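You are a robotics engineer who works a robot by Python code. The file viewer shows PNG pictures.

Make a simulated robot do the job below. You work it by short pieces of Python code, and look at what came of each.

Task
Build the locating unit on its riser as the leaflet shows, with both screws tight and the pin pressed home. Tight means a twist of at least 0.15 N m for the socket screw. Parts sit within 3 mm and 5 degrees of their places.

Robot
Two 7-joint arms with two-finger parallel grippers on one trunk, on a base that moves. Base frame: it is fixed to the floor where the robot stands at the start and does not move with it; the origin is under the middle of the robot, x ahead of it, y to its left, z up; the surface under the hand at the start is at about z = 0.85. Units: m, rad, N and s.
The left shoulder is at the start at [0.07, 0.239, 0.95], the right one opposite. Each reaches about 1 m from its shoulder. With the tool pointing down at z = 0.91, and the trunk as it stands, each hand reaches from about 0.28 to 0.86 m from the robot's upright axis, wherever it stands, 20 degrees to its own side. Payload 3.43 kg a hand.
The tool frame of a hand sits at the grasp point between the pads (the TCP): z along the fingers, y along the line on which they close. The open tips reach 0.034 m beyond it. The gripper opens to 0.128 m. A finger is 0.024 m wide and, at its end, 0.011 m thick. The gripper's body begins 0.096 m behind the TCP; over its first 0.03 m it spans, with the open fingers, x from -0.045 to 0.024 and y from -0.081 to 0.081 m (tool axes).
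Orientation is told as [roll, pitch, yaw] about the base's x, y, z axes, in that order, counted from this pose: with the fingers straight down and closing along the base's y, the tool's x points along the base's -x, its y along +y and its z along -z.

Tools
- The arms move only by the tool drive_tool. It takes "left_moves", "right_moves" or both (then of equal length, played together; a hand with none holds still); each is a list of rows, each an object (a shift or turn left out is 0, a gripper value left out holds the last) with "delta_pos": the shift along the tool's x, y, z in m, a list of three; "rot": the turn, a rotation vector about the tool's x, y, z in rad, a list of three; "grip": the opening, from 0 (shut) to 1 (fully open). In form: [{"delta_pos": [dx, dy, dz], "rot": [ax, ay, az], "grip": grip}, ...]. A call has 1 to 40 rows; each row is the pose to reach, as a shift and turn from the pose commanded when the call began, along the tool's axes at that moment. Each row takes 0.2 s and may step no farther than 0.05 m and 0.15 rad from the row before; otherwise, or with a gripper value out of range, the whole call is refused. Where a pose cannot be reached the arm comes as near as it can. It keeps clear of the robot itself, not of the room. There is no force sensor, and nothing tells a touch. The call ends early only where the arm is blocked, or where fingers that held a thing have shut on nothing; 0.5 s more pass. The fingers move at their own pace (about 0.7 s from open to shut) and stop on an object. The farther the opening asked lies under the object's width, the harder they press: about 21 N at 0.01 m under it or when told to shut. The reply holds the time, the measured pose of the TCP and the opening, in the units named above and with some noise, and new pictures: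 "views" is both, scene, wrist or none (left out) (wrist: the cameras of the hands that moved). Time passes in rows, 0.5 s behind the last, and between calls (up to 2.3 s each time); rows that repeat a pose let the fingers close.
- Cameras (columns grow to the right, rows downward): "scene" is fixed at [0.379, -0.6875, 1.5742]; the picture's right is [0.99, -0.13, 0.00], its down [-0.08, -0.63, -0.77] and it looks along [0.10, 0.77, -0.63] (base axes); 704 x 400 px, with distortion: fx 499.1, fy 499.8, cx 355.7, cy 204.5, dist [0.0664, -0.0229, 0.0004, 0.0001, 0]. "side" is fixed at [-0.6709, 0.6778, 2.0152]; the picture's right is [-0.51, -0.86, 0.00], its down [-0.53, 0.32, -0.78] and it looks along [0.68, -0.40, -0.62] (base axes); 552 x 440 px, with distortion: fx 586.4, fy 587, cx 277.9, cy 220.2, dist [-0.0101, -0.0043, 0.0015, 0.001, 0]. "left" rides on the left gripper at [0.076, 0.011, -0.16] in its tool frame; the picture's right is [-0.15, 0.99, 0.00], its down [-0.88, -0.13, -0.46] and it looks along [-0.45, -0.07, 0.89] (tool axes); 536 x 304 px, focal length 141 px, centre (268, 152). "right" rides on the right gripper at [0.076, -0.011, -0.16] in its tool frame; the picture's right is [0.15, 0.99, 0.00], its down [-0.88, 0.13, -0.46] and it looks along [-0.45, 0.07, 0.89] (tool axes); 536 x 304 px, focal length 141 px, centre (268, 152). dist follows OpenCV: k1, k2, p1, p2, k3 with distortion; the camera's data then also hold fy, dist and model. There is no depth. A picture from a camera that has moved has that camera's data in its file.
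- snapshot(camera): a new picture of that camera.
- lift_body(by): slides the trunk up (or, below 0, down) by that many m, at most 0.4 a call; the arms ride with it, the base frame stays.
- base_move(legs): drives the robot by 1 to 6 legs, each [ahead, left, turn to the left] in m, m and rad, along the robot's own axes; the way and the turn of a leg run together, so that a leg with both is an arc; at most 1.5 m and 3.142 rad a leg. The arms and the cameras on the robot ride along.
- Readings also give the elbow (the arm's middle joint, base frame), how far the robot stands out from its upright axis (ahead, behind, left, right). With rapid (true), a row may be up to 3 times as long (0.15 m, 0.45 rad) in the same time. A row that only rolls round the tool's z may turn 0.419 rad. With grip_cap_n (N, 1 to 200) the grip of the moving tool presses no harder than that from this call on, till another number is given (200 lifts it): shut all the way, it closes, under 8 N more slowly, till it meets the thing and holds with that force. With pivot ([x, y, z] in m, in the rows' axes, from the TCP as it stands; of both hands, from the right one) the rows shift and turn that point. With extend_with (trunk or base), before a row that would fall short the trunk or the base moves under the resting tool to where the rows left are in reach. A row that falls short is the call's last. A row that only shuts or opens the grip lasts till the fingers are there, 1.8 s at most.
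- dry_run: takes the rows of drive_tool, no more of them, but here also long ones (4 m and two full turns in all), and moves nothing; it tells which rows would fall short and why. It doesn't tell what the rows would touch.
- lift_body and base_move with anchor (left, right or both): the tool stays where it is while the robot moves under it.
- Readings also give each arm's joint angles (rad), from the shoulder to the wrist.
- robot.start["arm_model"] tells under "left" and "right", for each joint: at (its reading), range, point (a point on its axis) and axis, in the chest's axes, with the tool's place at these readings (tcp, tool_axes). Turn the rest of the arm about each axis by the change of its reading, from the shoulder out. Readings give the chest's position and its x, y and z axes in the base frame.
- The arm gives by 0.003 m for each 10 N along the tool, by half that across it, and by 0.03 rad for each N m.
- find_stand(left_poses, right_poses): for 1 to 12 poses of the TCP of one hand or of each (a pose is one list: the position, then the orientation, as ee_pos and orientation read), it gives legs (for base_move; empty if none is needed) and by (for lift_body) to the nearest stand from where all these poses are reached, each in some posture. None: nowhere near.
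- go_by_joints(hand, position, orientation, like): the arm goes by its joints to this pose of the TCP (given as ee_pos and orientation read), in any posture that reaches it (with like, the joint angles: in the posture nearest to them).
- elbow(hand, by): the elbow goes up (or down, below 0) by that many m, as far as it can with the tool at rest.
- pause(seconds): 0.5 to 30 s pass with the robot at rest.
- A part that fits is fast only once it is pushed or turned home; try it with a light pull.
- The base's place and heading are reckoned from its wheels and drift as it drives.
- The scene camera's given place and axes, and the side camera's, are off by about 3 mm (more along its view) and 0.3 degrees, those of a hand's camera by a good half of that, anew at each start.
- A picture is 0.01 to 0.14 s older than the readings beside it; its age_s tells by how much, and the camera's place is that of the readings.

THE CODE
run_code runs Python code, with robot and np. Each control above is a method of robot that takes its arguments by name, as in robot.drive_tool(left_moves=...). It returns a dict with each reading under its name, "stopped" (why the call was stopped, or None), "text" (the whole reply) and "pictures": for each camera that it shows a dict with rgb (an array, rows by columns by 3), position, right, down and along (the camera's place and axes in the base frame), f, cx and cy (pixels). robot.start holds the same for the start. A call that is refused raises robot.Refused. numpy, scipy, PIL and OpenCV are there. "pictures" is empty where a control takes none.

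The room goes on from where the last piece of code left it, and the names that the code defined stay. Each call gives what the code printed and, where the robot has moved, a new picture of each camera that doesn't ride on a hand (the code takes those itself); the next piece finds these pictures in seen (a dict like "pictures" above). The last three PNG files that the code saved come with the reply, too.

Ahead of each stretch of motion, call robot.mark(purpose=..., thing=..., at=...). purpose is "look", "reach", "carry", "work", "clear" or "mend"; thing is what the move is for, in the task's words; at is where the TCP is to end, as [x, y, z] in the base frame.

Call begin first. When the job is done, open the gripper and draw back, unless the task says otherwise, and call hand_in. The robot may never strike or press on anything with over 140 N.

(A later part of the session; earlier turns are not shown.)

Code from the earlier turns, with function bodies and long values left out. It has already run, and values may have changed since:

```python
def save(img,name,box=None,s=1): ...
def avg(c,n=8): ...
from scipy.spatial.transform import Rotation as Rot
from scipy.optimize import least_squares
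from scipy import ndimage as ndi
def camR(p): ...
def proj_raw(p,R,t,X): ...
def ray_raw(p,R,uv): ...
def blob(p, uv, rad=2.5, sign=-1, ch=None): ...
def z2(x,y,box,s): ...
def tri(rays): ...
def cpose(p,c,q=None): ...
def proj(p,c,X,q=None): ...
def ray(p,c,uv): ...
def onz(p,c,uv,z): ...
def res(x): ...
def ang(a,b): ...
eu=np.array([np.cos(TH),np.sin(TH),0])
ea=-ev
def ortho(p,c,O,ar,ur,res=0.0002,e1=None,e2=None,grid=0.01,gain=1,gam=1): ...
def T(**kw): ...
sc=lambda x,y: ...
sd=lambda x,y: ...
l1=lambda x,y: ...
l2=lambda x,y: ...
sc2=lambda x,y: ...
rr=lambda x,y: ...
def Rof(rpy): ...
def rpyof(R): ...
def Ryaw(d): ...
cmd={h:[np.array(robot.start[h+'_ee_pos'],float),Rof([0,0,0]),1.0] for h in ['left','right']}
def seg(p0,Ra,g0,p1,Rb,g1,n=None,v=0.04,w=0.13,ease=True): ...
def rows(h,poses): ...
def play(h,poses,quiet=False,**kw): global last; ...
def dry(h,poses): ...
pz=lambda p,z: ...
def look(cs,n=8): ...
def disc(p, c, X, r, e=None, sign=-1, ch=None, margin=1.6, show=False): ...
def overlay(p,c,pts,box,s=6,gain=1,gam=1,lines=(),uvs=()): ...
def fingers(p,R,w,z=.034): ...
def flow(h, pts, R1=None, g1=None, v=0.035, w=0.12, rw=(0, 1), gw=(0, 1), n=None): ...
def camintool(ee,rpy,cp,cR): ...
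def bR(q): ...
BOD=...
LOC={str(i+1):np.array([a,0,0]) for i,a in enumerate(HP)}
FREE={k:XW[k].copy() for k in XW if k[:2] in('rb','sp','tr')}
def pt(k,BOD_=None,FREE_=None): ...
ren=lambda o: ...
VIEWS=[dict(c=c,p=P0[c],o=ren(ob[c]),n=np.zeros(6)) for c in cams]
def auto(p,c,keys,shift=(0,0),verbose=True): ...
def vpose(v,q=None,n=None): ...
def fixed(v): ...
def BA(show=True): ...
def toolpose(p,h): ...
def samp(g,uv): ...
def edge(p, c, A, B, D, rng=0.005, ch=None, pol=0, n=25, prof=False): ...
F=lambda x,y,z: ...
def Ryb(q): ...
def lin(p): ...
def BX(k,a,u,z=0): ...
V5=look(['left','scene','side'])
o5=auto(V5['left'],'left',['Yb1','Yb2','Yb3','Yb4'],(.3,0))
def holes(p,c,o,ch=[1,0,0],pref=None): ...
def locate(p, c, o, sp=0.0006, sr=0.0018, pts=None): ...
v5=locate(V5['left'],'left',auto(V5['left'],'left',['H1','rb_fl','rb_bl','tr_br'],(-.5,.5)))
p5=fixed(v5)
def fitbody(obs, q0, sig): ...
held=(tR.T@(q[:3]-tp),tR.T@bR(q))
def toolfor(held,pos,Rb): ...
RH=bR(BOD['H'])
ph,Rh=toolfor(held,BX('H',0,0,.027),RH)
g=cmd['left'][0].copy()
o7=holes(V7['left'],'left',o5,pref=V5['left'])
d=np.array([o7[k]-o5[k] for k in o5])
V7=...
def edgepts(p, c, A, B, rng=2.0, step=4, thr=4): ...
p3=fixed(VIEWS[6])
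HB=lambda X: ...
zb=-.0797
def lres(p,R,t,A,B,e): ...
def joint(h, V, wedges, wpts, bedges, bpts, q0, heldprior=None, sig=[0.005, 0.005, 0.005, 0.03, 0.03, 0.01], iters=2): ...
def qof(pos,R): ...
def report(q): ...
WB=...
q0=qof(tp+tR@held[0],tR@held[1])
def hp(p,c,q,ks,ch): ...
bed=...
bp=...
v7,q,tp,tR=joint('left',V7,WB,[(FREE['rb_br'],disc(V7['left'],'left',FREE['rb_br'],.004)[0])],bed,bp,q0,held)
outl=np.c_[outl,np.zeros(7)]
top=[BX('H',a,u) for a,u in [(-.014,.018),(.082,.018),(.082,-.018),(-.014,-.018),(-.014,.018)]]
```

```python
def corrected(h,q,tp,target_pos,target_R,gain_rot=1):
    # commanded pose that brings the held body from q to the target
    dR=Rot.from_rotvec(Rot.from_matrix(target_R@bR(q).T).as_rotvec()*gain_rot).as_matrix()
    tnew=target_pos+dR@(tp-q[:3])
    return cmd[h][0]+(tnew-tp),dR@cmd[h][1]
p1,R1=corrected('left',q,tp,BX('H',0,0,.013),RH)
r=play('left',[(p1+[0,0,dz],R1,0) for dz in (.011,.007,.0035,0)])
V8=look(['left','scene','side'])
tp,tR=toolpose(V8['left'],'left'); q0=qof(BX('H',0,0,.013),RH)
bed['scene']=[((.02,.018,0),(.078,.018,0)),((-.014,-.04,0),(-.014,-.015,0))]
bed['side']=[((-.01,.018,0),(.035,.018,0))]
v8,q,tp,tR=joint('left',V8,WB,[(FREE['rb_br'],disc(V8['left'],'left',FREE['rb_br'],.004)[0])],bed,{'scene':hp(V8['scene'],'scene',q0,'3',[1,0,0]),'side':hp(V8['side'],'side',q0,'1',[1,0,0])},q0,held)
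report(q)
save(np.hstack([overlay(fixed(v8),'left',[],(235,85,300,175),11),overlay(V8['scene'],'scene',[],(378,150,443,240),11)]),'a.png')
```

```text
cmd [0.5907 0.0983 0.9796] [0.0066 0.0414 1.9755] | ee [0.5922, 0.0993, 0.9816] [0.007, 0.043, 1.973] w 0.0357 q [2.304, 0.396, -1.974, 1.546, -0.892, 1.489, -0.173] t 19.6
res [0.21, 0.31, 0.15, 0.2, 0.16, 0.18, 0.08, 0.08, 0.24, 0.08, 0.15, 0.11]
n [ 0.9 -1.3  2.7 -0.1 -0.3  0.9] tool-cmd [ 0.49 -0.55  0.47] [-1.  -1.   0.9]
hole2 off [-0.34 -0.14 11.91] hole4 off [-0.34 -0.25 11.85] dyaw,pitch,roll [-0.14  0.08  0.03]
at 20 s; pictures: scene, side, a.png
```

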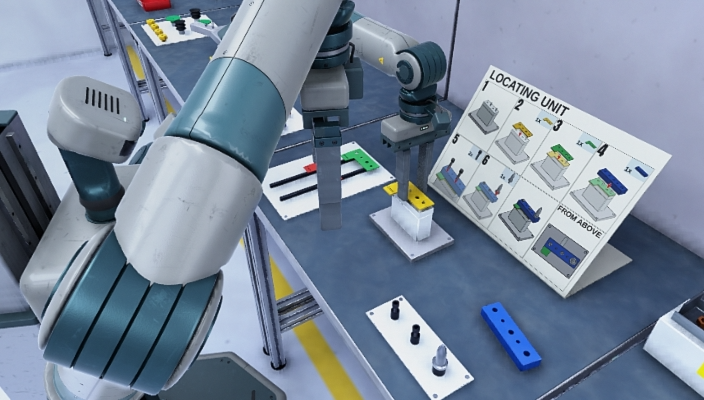

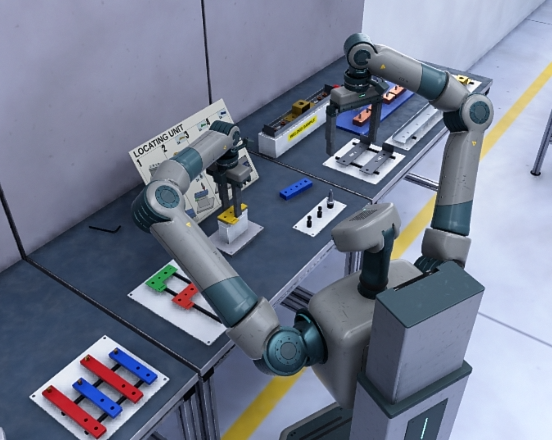

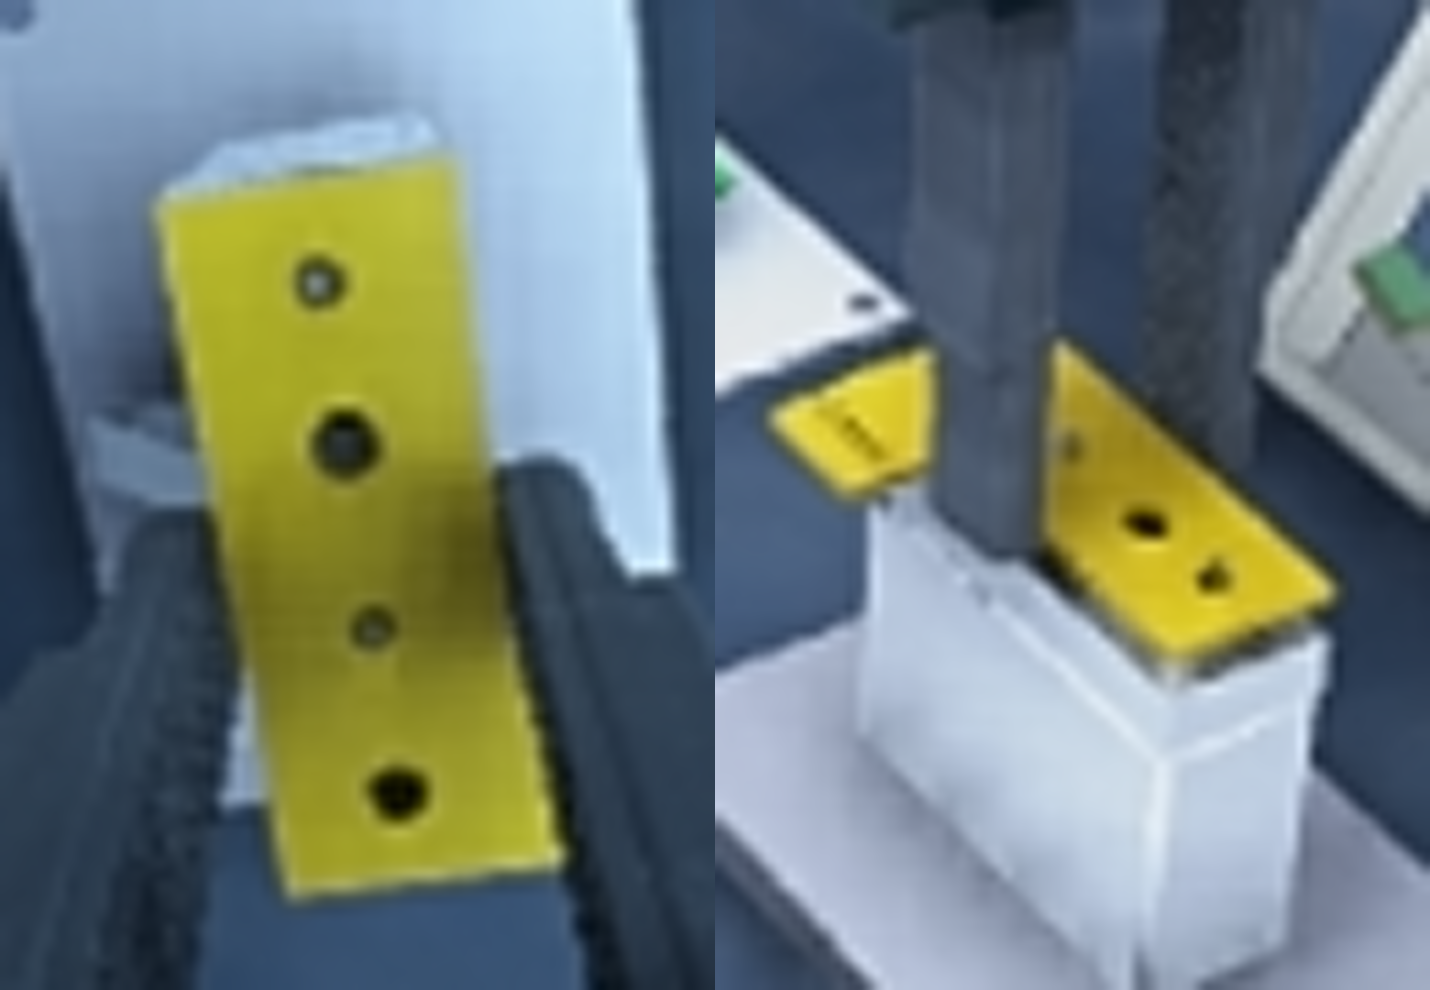

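```python
p2=p1+.0002*ea+.0001*eu
r=play('left',[(p2+[0,0,dz],R1,0) for dz in (-.003,-.006,-.008)])
V9=look(['left','scene','side'],4)
q0=qof(BX('H',0,0,.0045),RH)
v8,q,tp,tR=joint('left',V9,WB,[],bed,{'scene':hp(V9['scene'],'scene',q0,'3',[1,0,0]),'side':hp(V9['side'],'side',q0,'1',[1,0,0])},q0,held)
report(q)
if HB(q[:3])[0,2]<.008:
    robot.mark(purpose='clear',thing='yellow shim',at=cmd['left'][0].tolist())
    r=play('left',[(cmd['left'][0],R1,.42)])
V10=look(['left','scene','side'])
save(np.hstack([overlay(V9['scene'],'scene',[],(378,160,443,240),11),overlay(V10['scene'],'scene',[],(378,160,443,240),11,lines=[BX('H',0,0,.003)+outl@RH.T])]),'a.png')
save(np.hstack([overlay(V10['left'],'left',[],(235,95,300,175),11),overlay(V10['side'],'side',[],(205,180,270,260),11,lines=[BX('H',0,0,.003)+outl@RH.T])]),'b.png')
```

```text
cmd [0.5908 0.0982 0.9716] [0.0066 0.0414 1.9755] | ee [0.5915, 0.0985, 0.9751] [0.005, 0.043, 1.971] w 0.0358 q [2.297, 0.398, -1.977, 1.559, -0.901, 1.477, -0.166] t 20.4
res [0.15, 0.13, 0.15, 0.15, 0.16, 0.06, 0.25, 0.17, 0.12, 0.17, 0.29]
n [ 0.1 -2.3  0.6 -0.3 -0.6  0.1] tool-cmd [ 0.12 -0.61  2.37] [-0.6 -5.9  0.2]
hole2 off [-0.27 -0.26  5.82] hole4 off [-0.27 -0.42  6.  ] dyaw,pitch,roll [-0.2  -0.22  0.22]
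cmd [0.5908 0.0982 0.9716] [0.0066 0.0414 1.9755] | ee [0.592, 0.0975, 0.9725] [0.005, 0.04, 1.972] w 0.0539 q [2.295, 0.398, -1.977, 1.562, -0.904, 1.475, -0.164] t 20.9
at 21 s; pictures: scene, side, a.png, b.png
```

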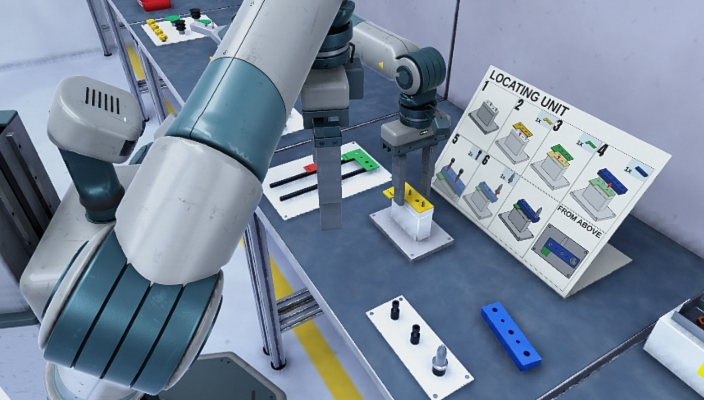

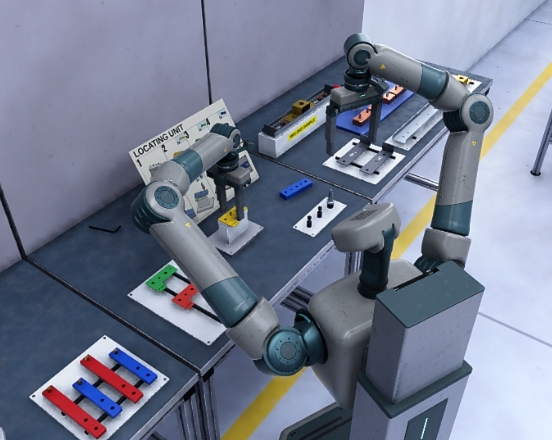

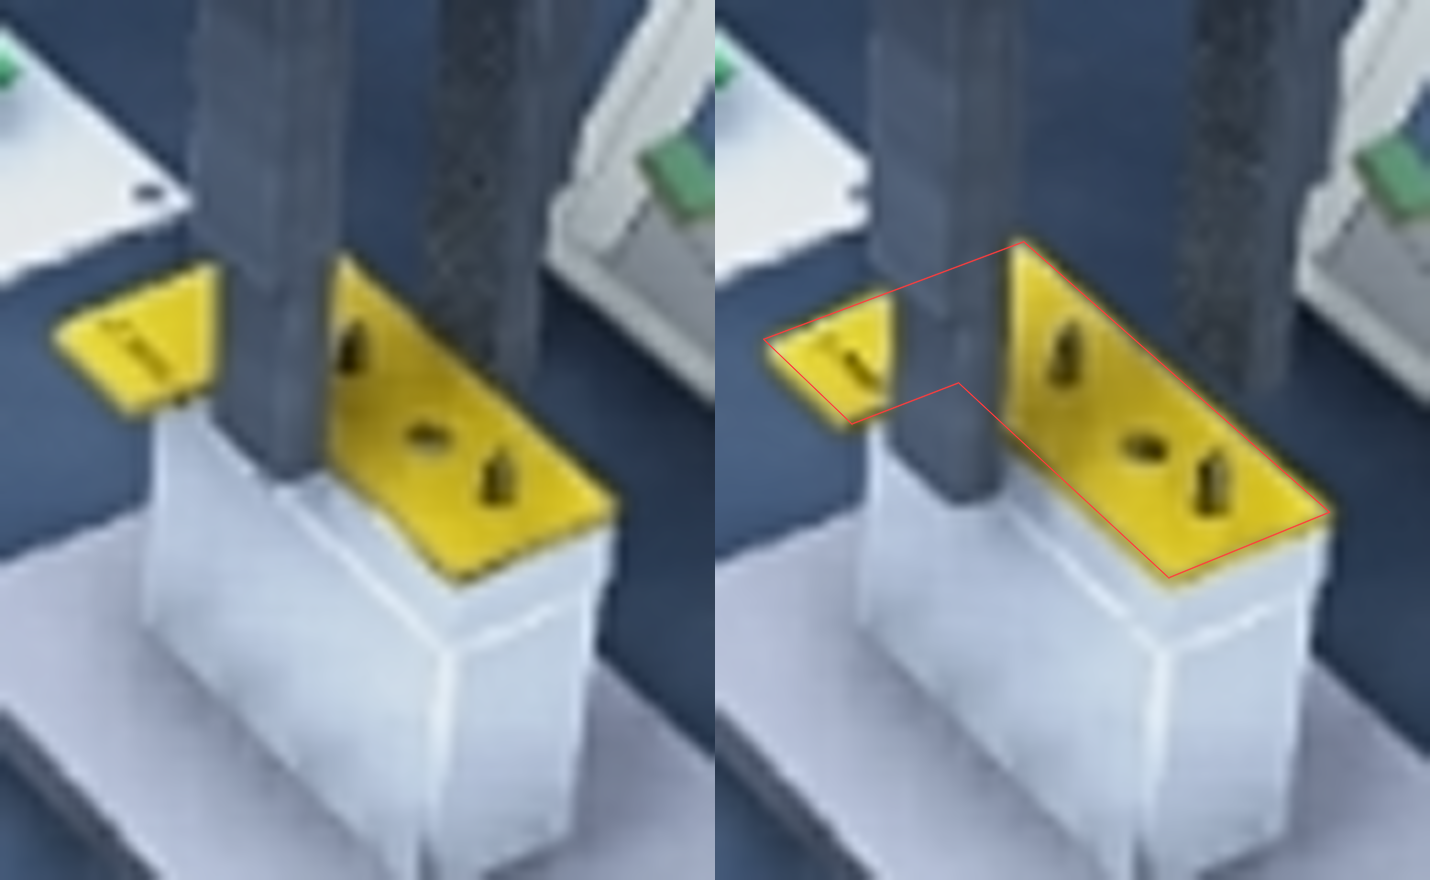

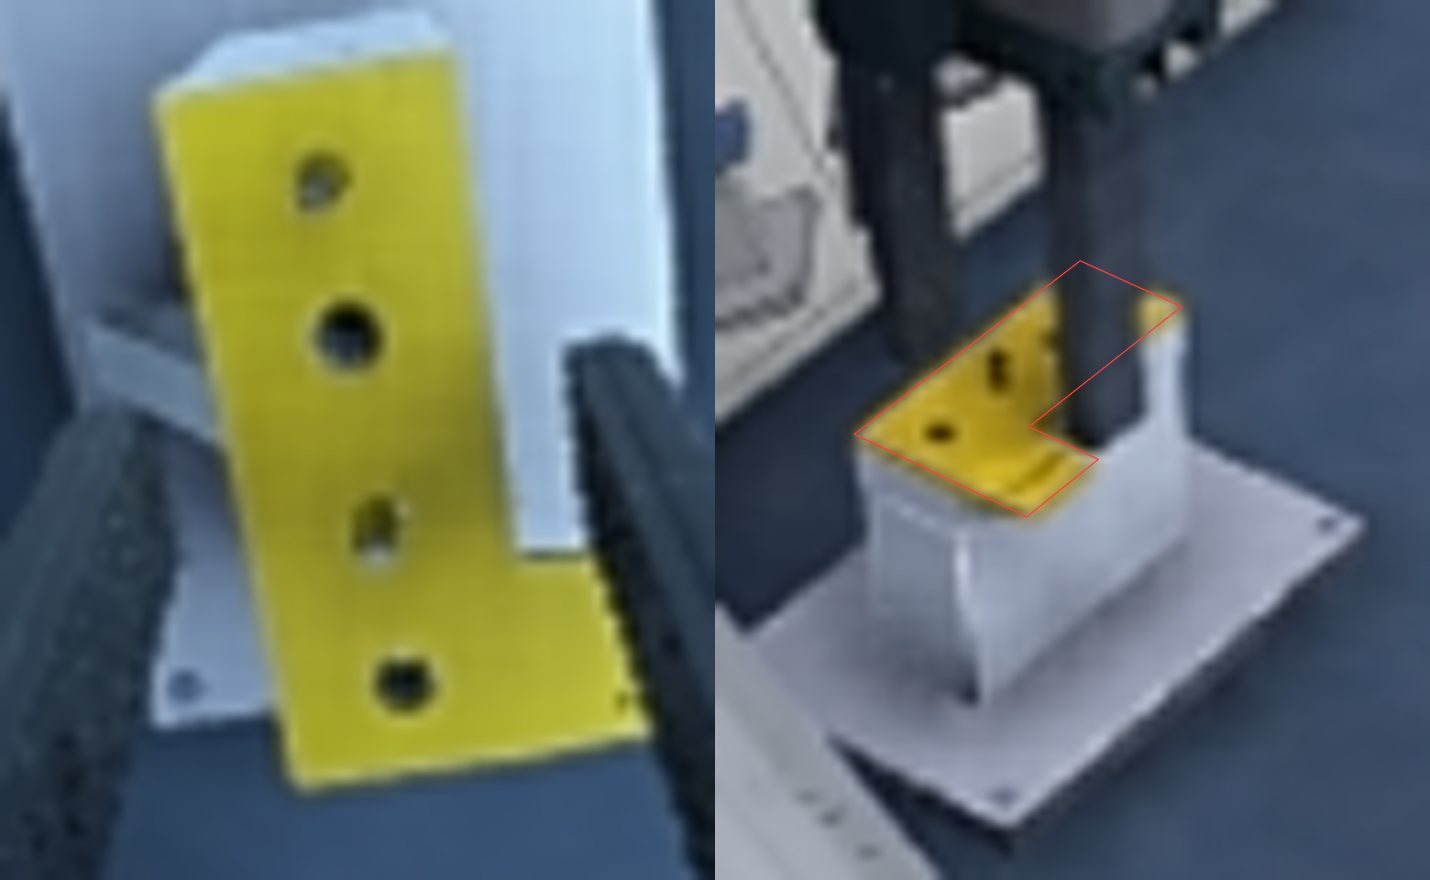

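```python
gG=BX('G',.0315,0); RG=Ryb(BOD['G']); c0=cmd['left'][0].copy()
robot.mark(purpose='reach',thing='green shim',at=pz(gG,.894).tolist())
r=play('left',flow('left',[pz(c0+.001*ea,.997),pz(c0+(gG-c0)*.3,1.005),pz(c0+(gG-c0)*.85,.955),pz(gG,.911)],RG,.42,v=.042,rw=(.15,.9)))
V11=look(['left','scene','side'])
o=auto(V11['left'],'left',['G1','G2','G3','G4','R1','R2','R3','R4','tr_br'])
v11=locate(V11['left'],'left',o); tp,tR=toolpose(fixed(v11),'left')
print('tool-cmd',(tp-cmd['left'][0])*1000,rpyof(tR),'tips in shim frame',bR(BOD['G']).T@(tp+tR[:,2]*.034-BOD['G'][:3]))
save(overlay(fixed(v11),'left',[pt(k) for k in o],(170,0,420,200),5,gam=.9),'a.png')
save(overlay(V11['scene'],'scene',[],(378,160,443,240),11,lines=[BX('H',0,0,.003)+outl@RH.T]),'b.png')
```

```text
cmd [0.5285 0.3585 0.911 ] [0.     0.     1.9821] | ee [0.5306, 0.3579, 0.9106] [-0.003, 0.007, 1.98] w 0.0539 q [2.379, 0.965, -2.121, 1.873, -1.122, 1.578, -0.374] t 24.2
G1 [ 0.13 -0.51] 7.9; G2 [ 0.33 -0.63] 4.9; G3 [ 0.19 -0.46] 8.4; G4 [ 0.1  -0.62] 4.8; R1 [ 0.28 -0.62] 7.8; R2 [ 0.31 -0.61] 5.3; R3 [ 0.36 -0.65] 8.1; R4 [ 0.43 -0.75] 5.8; tr_br [ 0.17 -0.74] 7.5; 
loc res [ 0.09 -0.01 -0.12  0.08  0.01 -0.12  0.1  -0.01  0.03  0.06  0.02  0.   -0.02 -0.01 -0.07  0.03 -0.04  0.  ] n [ 1.6  0.  -0.8  0.   0.6 -0. ]
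tool-cmd [ 0.3882 -0.2472  0.3725] [-0.0035  0.0088  1.9826] tips in shim frame [0.0322 0.0004 0.0118]
at 24 s; pictures: scene, side, a.png, b.png
```

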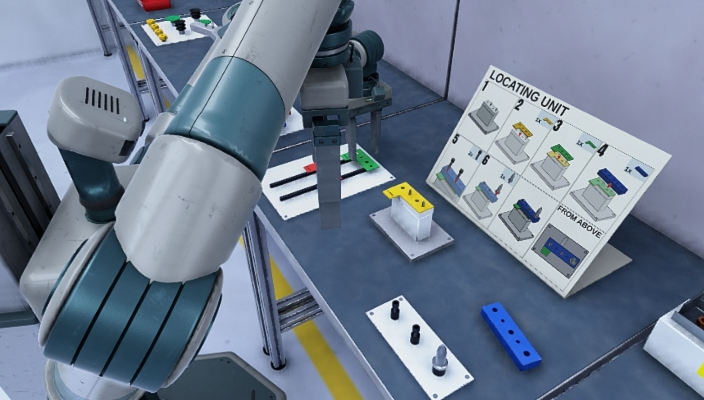

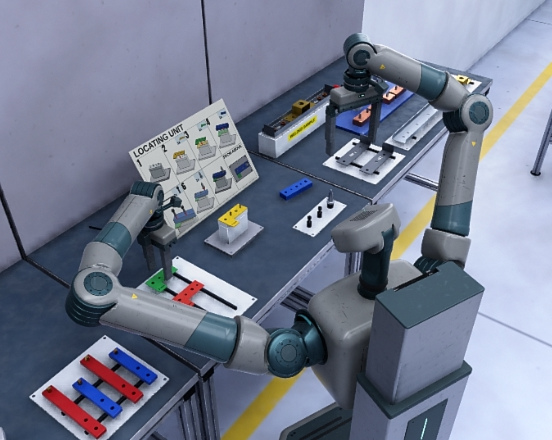

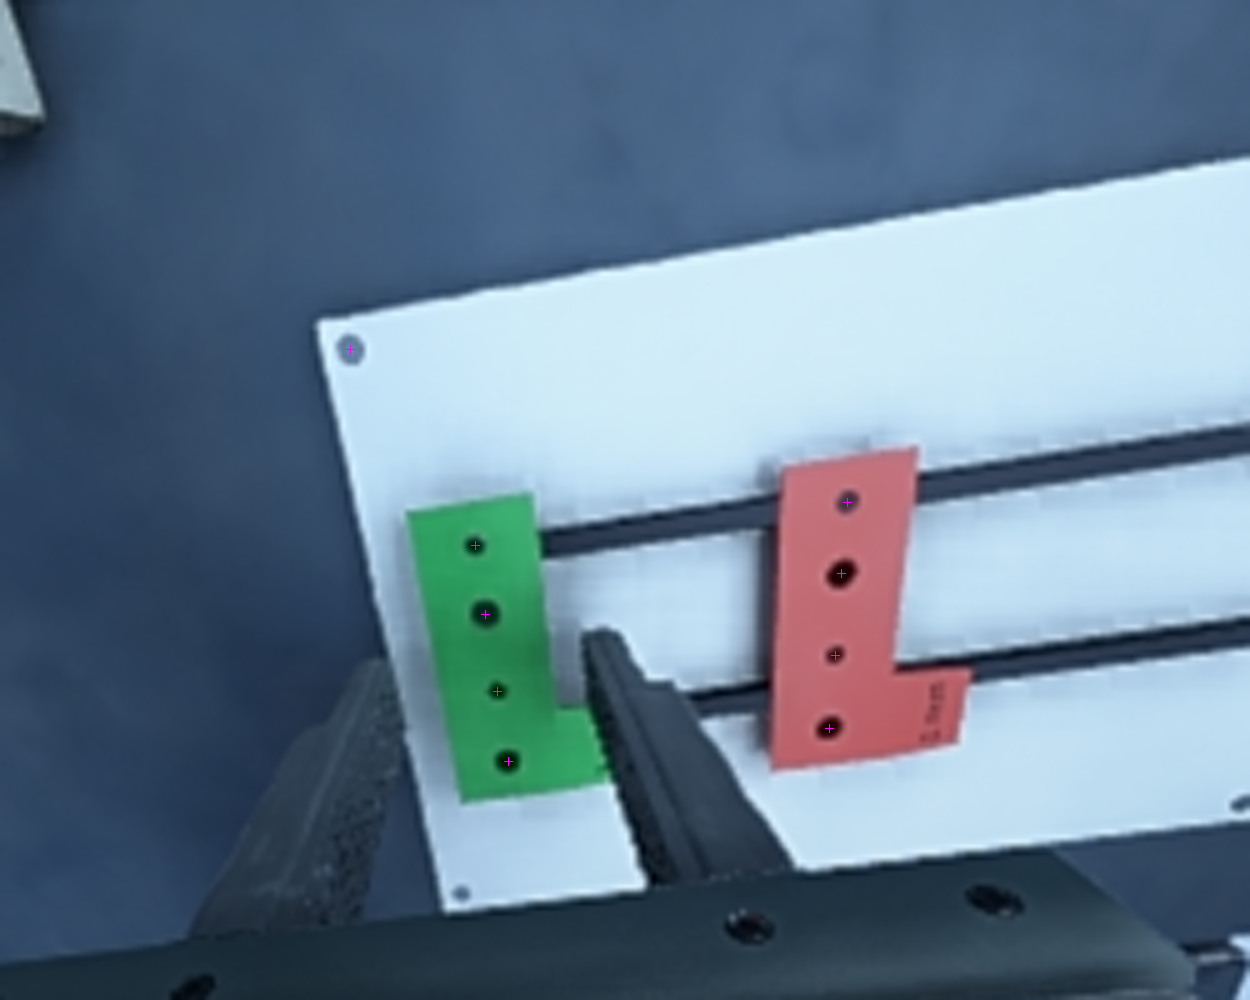

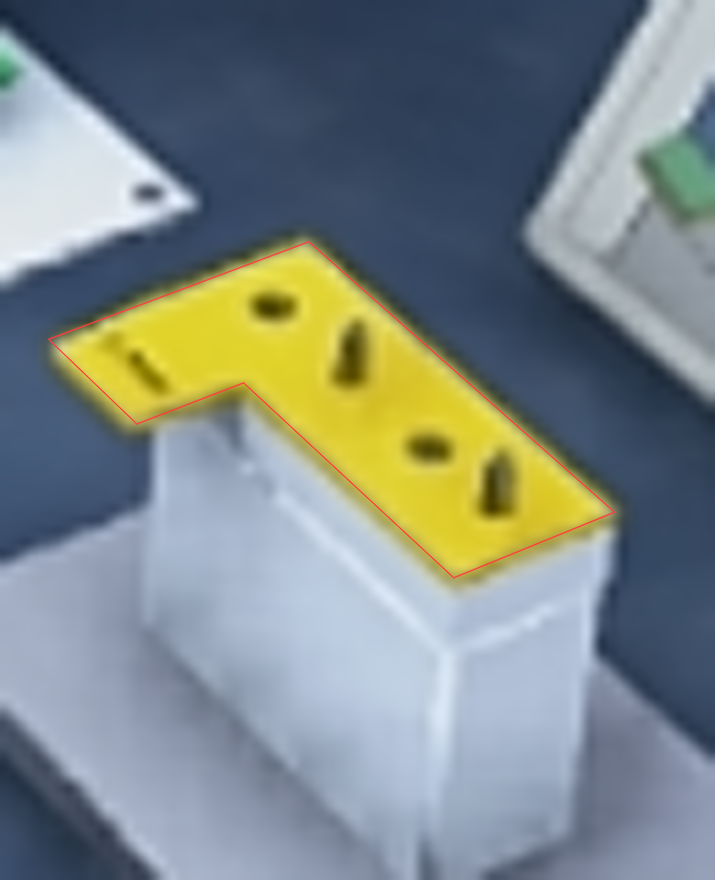

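```python
cmd['left'][1]=Rot.from_rotvec([-.002,.005,0]).as_matrix()@cmd['left'][1]
gg=gG-.001*ea-.0004*eu; g=pz(gg,.8937)
r=play('left',[(pz(gg,.905),RG,.42),(pz(gg,.897),RG,.39),(g,RG,.36),(g,RG,.28),(g,RG,0.0)])
V12=look(['left'])
v12=locate(V12['left'],'left',auto(V12['left'],'left',['R1','R2','R3','R4','tr_br'])); p12=fixed(v12)
og=auto(p12,'left',['G1','G2','G3','G4']); tp,tR=toolpose(p12,'left'); print(tp,rpyof(tR))
q=fitbody([(p12,'left',og)],BOD['G'],[.01,.01,.0001,.1,1e-4,1e-4])
held=(tR.T@(q[:3]-tp),tR.T@bR(q)); print(held[0])
ph,Rh=toolfor(held,BX('H',0,0,.026),RH); print(ph,rpyof(Rh))
robot.mark(purpose='carry',thing='green shim',at=(ph-[0,0,.018]).tolist())
r=play('left',flow('left',[pz(g,.908)],n=3))
V13=look(['left']); o7=holes(V13['left'],'left',og,ch=[0,1,0],pref=p12); d=np.array([o7[k]-og[k] for k in og]); print(d)
save(np.hstack([overlay(V['left'],'left',[],(230,75,310,180),8,gam=.8) for V in (V12,V13)]),'a.png')
```

```text
cmd [0.5277 0.3593 0.8937] [0.     0.     1.9821] | ee [0.5303, 0.3584, 0.8944] [-0.002, 0.005, 1.983] w 0.0357 q [2.354, 0.976, -2.126, 1.895, -1.147, 1.553, -0.363] t 26.1
R1 [ 0.06 -0.47] 7.8; R2 [ 0.09 -0.41] 4.8; R3 [ 0.15 -0.43] 7.9; R4 [ 0.23 -0.41] 5.8; tr_br [ 0.51 -0.21] 7.5; 
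loc res [ 0.07  0.01  0.04 -0.02 -0.01  0.04 -0.08  0.04 -0.03 -0.04] n [ 0.9 -0.1 -0.3  0.3  0.2  0.8]
G1 [-0.45 -0.08] 7.9; G2 [-0.38 -0.18] 5.1; G3 [-0.3  -0.02] 8.3; G4 [-0.39  0.1 ] 5.0; 
[0.5284 0.3589 0.894 ] [-0.0016  0.0049  1.9827]
body res [ 0.04  0.06 -0.01  0.15 -0.07 -0.02  0.03 -0.15]
[-0.0312 -0.0005  0.0283]
[0.5914 0.0967 0.9939] [-0.0016  0.0049  1.9809]
cmd [0.5277 0.3593 0.908 ] [0.     0.     1.9821] | ee [0.5299, 0.3591, 0.9082] [0.0, 0.005, 1.981] w 0.0357 q [2.367, 0.97, -2.112, 1.874, -1.129, 1.581, -0.372] t 27.1
[[-0.2044 -0.0839]
 [ 0.0484  0.0364]
 [ 0.0444  0.3068]
 [ 0.0264 -0.2221]]
at 27 s; pictures: scene, side, a.png
```

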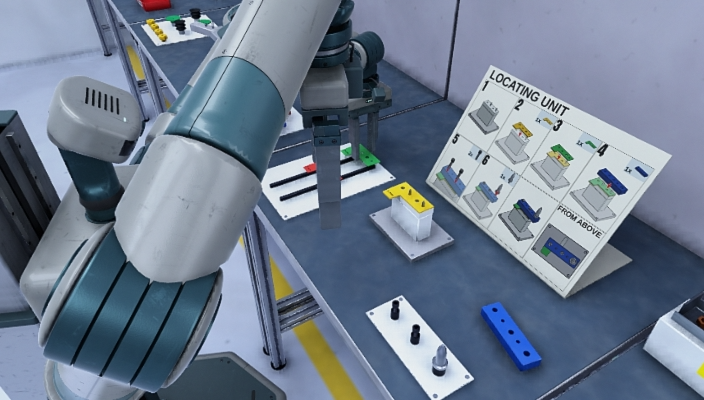

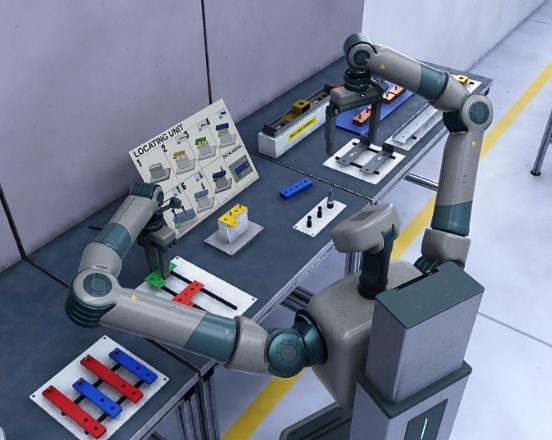

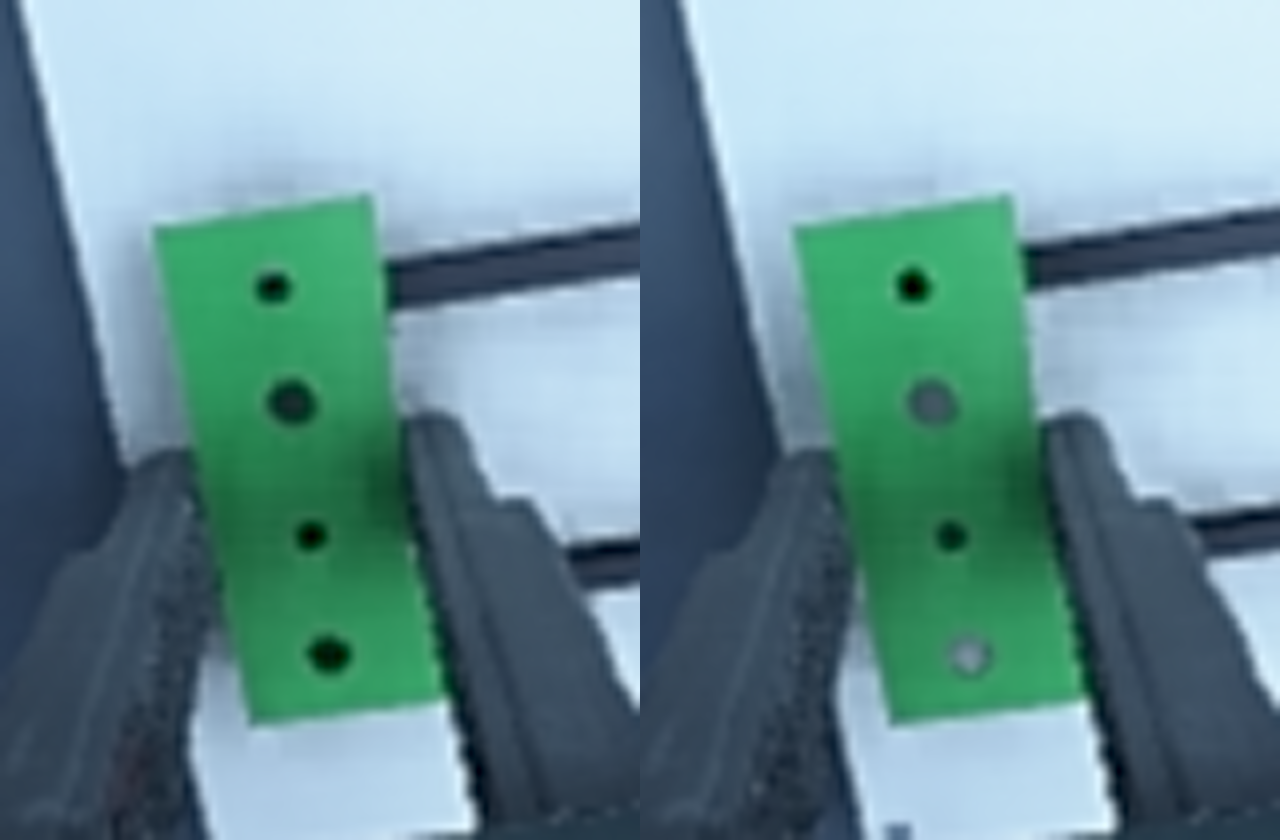

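```python
Rc=Rof([0.001,0.001,1.980]); pc=ph-np.array([.0005,-.0005,.0007])
r=play('left',flow('left',[pz(g+(pc-g)*.12,.955),pz(g+(pc-g)*.5,pc[2]+.004),pc],Rc,v=.024))
V14=look(['left','scene','side'])
def shimfit(V,q0,ch,sc='34',sd='12',oh=None):
    bp={'scene':hp(V['scene'],'scene',q0,sc,ch),'side':hp(V['side'],'side',q0,sd,ch)}
    if oh: bp['left']=[(LOC[k[-1]],u) for k,u in oh.items()]
    v,q,tp,tR=joint('left',V,WB,[(FREE['rb_br'],disc(V['left'],'left',FREE['rb_br'],.004)[0])],bed,bp,q0,held)
    report(q)
    save(np.hstack([overlay(fixed(v),'left',[],(235,85,300,175),11,lines=[q[:3]+outl@bR(q).T]),overlay(V['scene'],'scene',[],(378,150,443,240),11,lines=[q[:3]+outl@bR(q).T])]),'a.png')
    return v,q,tp,tR
tp,tR=toolpose(V14['left'],'left')
v,q,tp,tR=shimfit(V14,qof(tp+tR@held[0],tR@held[1]),[0,1,0],oh=og)
```

```text
cmd [0.5909 0.0972 0.9932] [0.001 0.001 1.98 ] | ee [0.5919, 0.096, 0.9941] [-0.005, 0.009, 1.983] w 0.0357 q [2.318, 0.368, -1.969, 1.511, -0.888, 1.539, -0.168] t 31.5
res [0.16, 0.24, 0.09, 0.26, 0.14, 0.07, 0.17, 0.05, 0.41, 0.01, 0.11, 0.08, 0.17, 1.07, 0.12, 0.19, 0.09, 0.12]
n [ 2.9 -1.   0.3 -0.6 -0.5 -0.8] tool-cmd [-0.35 -1.55  0.46] [ -3.7 -10.1   4.2]
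hole2 off [ 0.75 -1.11 25.96] hole4 off [ 0.75 -0.83 26.1 ] dyaw,pitch,roll [ 0.35 -0.18  0.44]
at 32 s; pictures: scene, side, a.png
```

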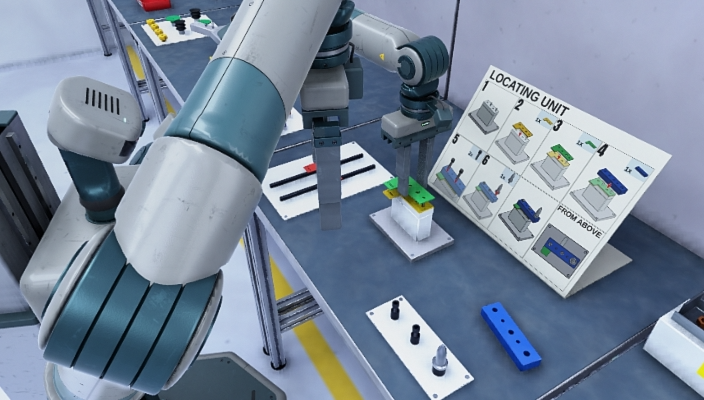

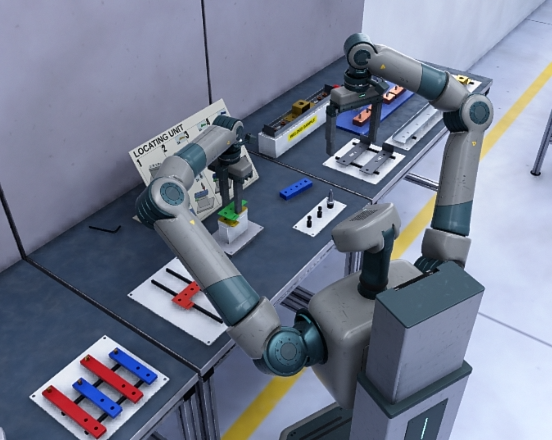

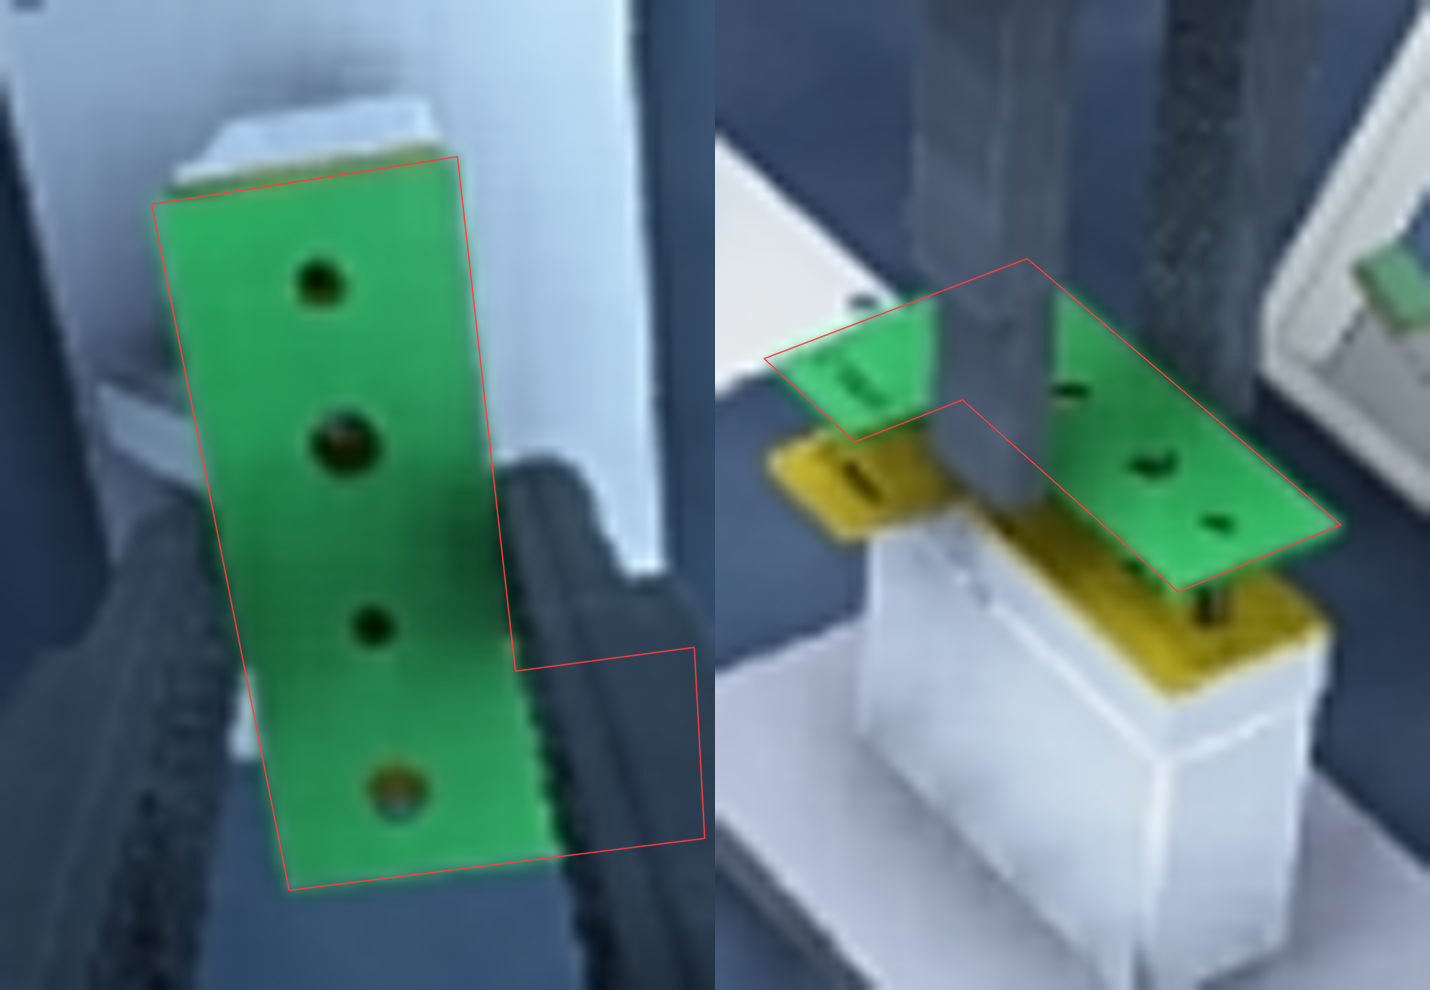

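```python
p1,R1=corrected('left',q,tp,BX('H',0,0,.0125),RH,.7)
r=play('left',[(p1+[0,0,dz],R1,0) for dz in (.009,.006,.003,0)])
V15=look(['left','scene','side'])
v,q,tp,tR=shimfit(V15,qof(BX('H',0,0,.012),RH),[0,1,0],'3','1')
```

```text
cmd [0.5918 0.0983 0.9798] [ 0.0064 -0.0012  1.9757] | ee [0.5924, 0.0985, 0.9831] [0.0, 0.006, 1.976] w 0.0357 q [2.3, 0.377, -1.97, 1.525, -0.899, 1.525, -0.173] t 32.7
res [0.17, 0.16, 0.18, 0.16, 0.32, 0.26, 0.09, 0.09, 0.2, 0.08, 0.11, 0.16]
n [ 1.2 -0.6 -0.4 -0.5  0.  -0.4] tool-cmd [-0.01 -0.84  2.59] [-5.2 -9.6 -0.4]
hole2 off [-0.66  0.54 14.63] hole4 off [-0.66  0.52 14.76] dyaw,pitch,roll [-0.02 -0.17  0.01]
at 33 s; pictures: scene, side, a.png
```

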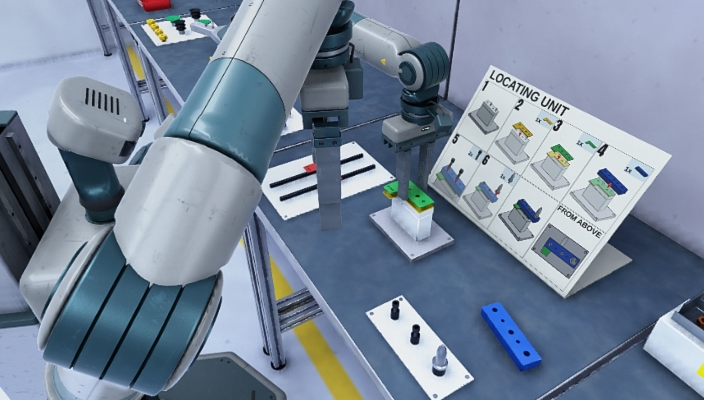

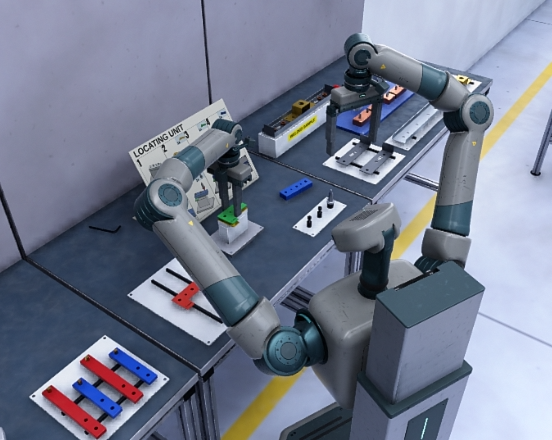

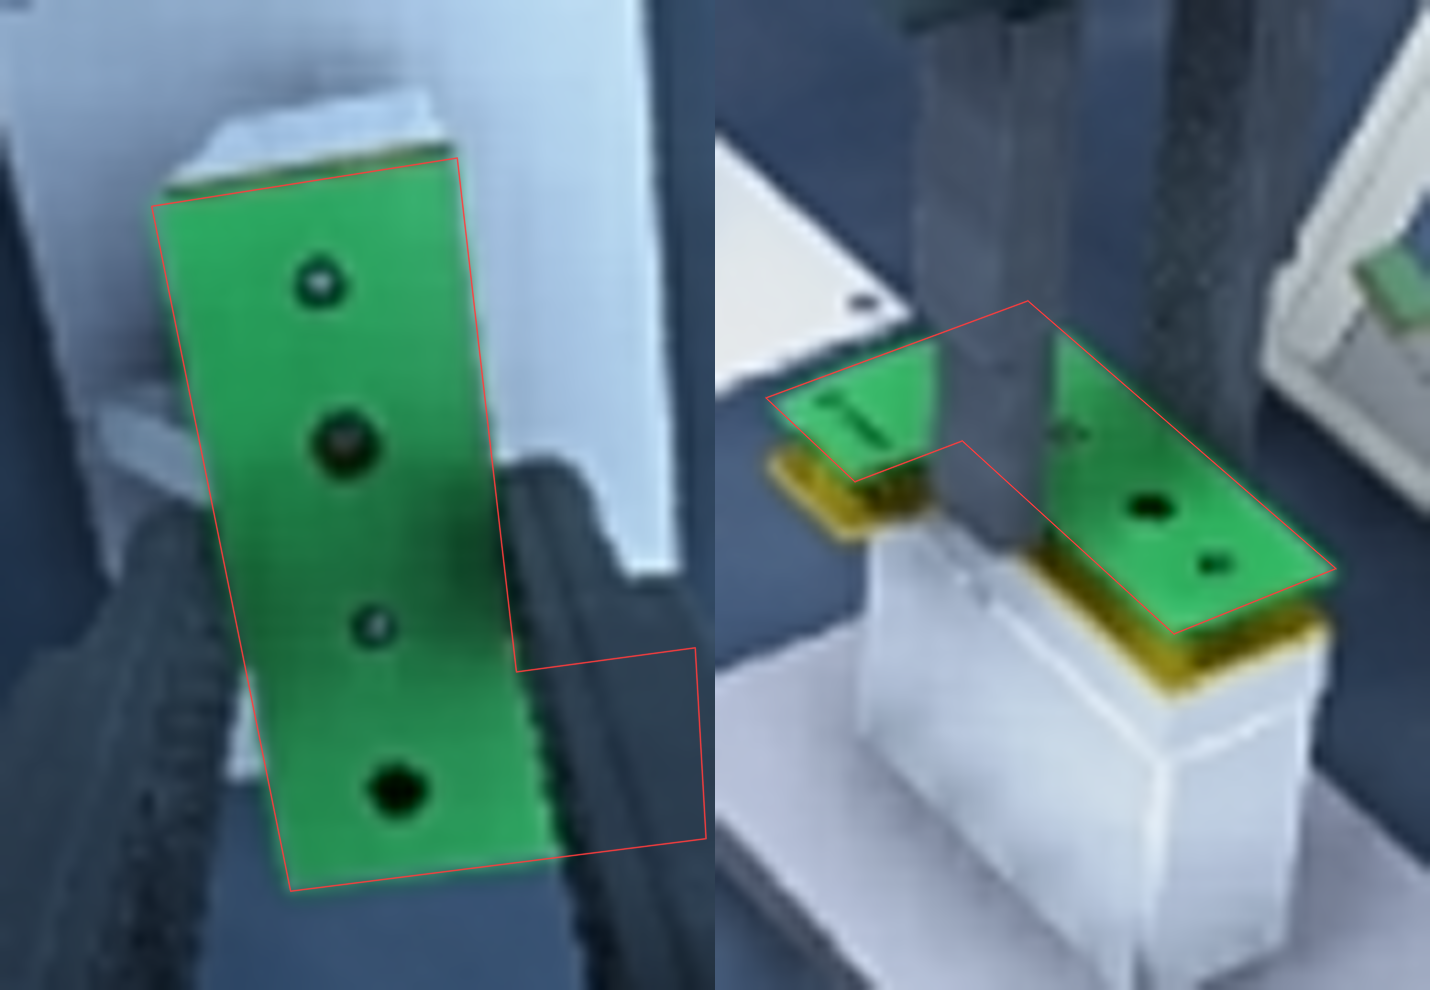

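```python
p2=p1+.0005*ea-.0006*eu
r=play('left',[(p2+[0,0,dz],R1,0) for dz in (0,-.002,-.004)])
V16=look(['left','scene','side'])
tp,tR=toolpose(V16['left'],'left')
v,q,tp,tR=shimfit(V16,qof(pz(BX('H',0,0),(tp+tR@held[0])[2]),RH),[0,1,0],'3','1')
```

```text
cmd [0.5914 0.0976 0.9758] [ 0.0064 -0.0012  1.9757] | ee [0.5925, 0.0977, 0.9772] [0.003, 0.005, 1.972] w 0.0357 q [2.295, 0.377, -1.972, 1.532, -0.902, 1.518, -0.168] t 33.7
res [0.11, 0.21, 0.2, 0.33, 0.17, 0.19, 0.07, 0.12, 0.3, 0.18, 0.2, 0.45]
n [ 0.1 -2.   1.2 -0.5 -0.8  0.2] tool-cmd [ 0.14 -0.33  1.13] [-5.4 -8.9 -0.4]
hole2 off [-0.53  0.25  9.34] hole4 off [-0.53  0.21  9.55] dyaw,pitch,roll [-0.05 -0.27  0.07]
at 34 s; pictures: scene, side, a.png
```

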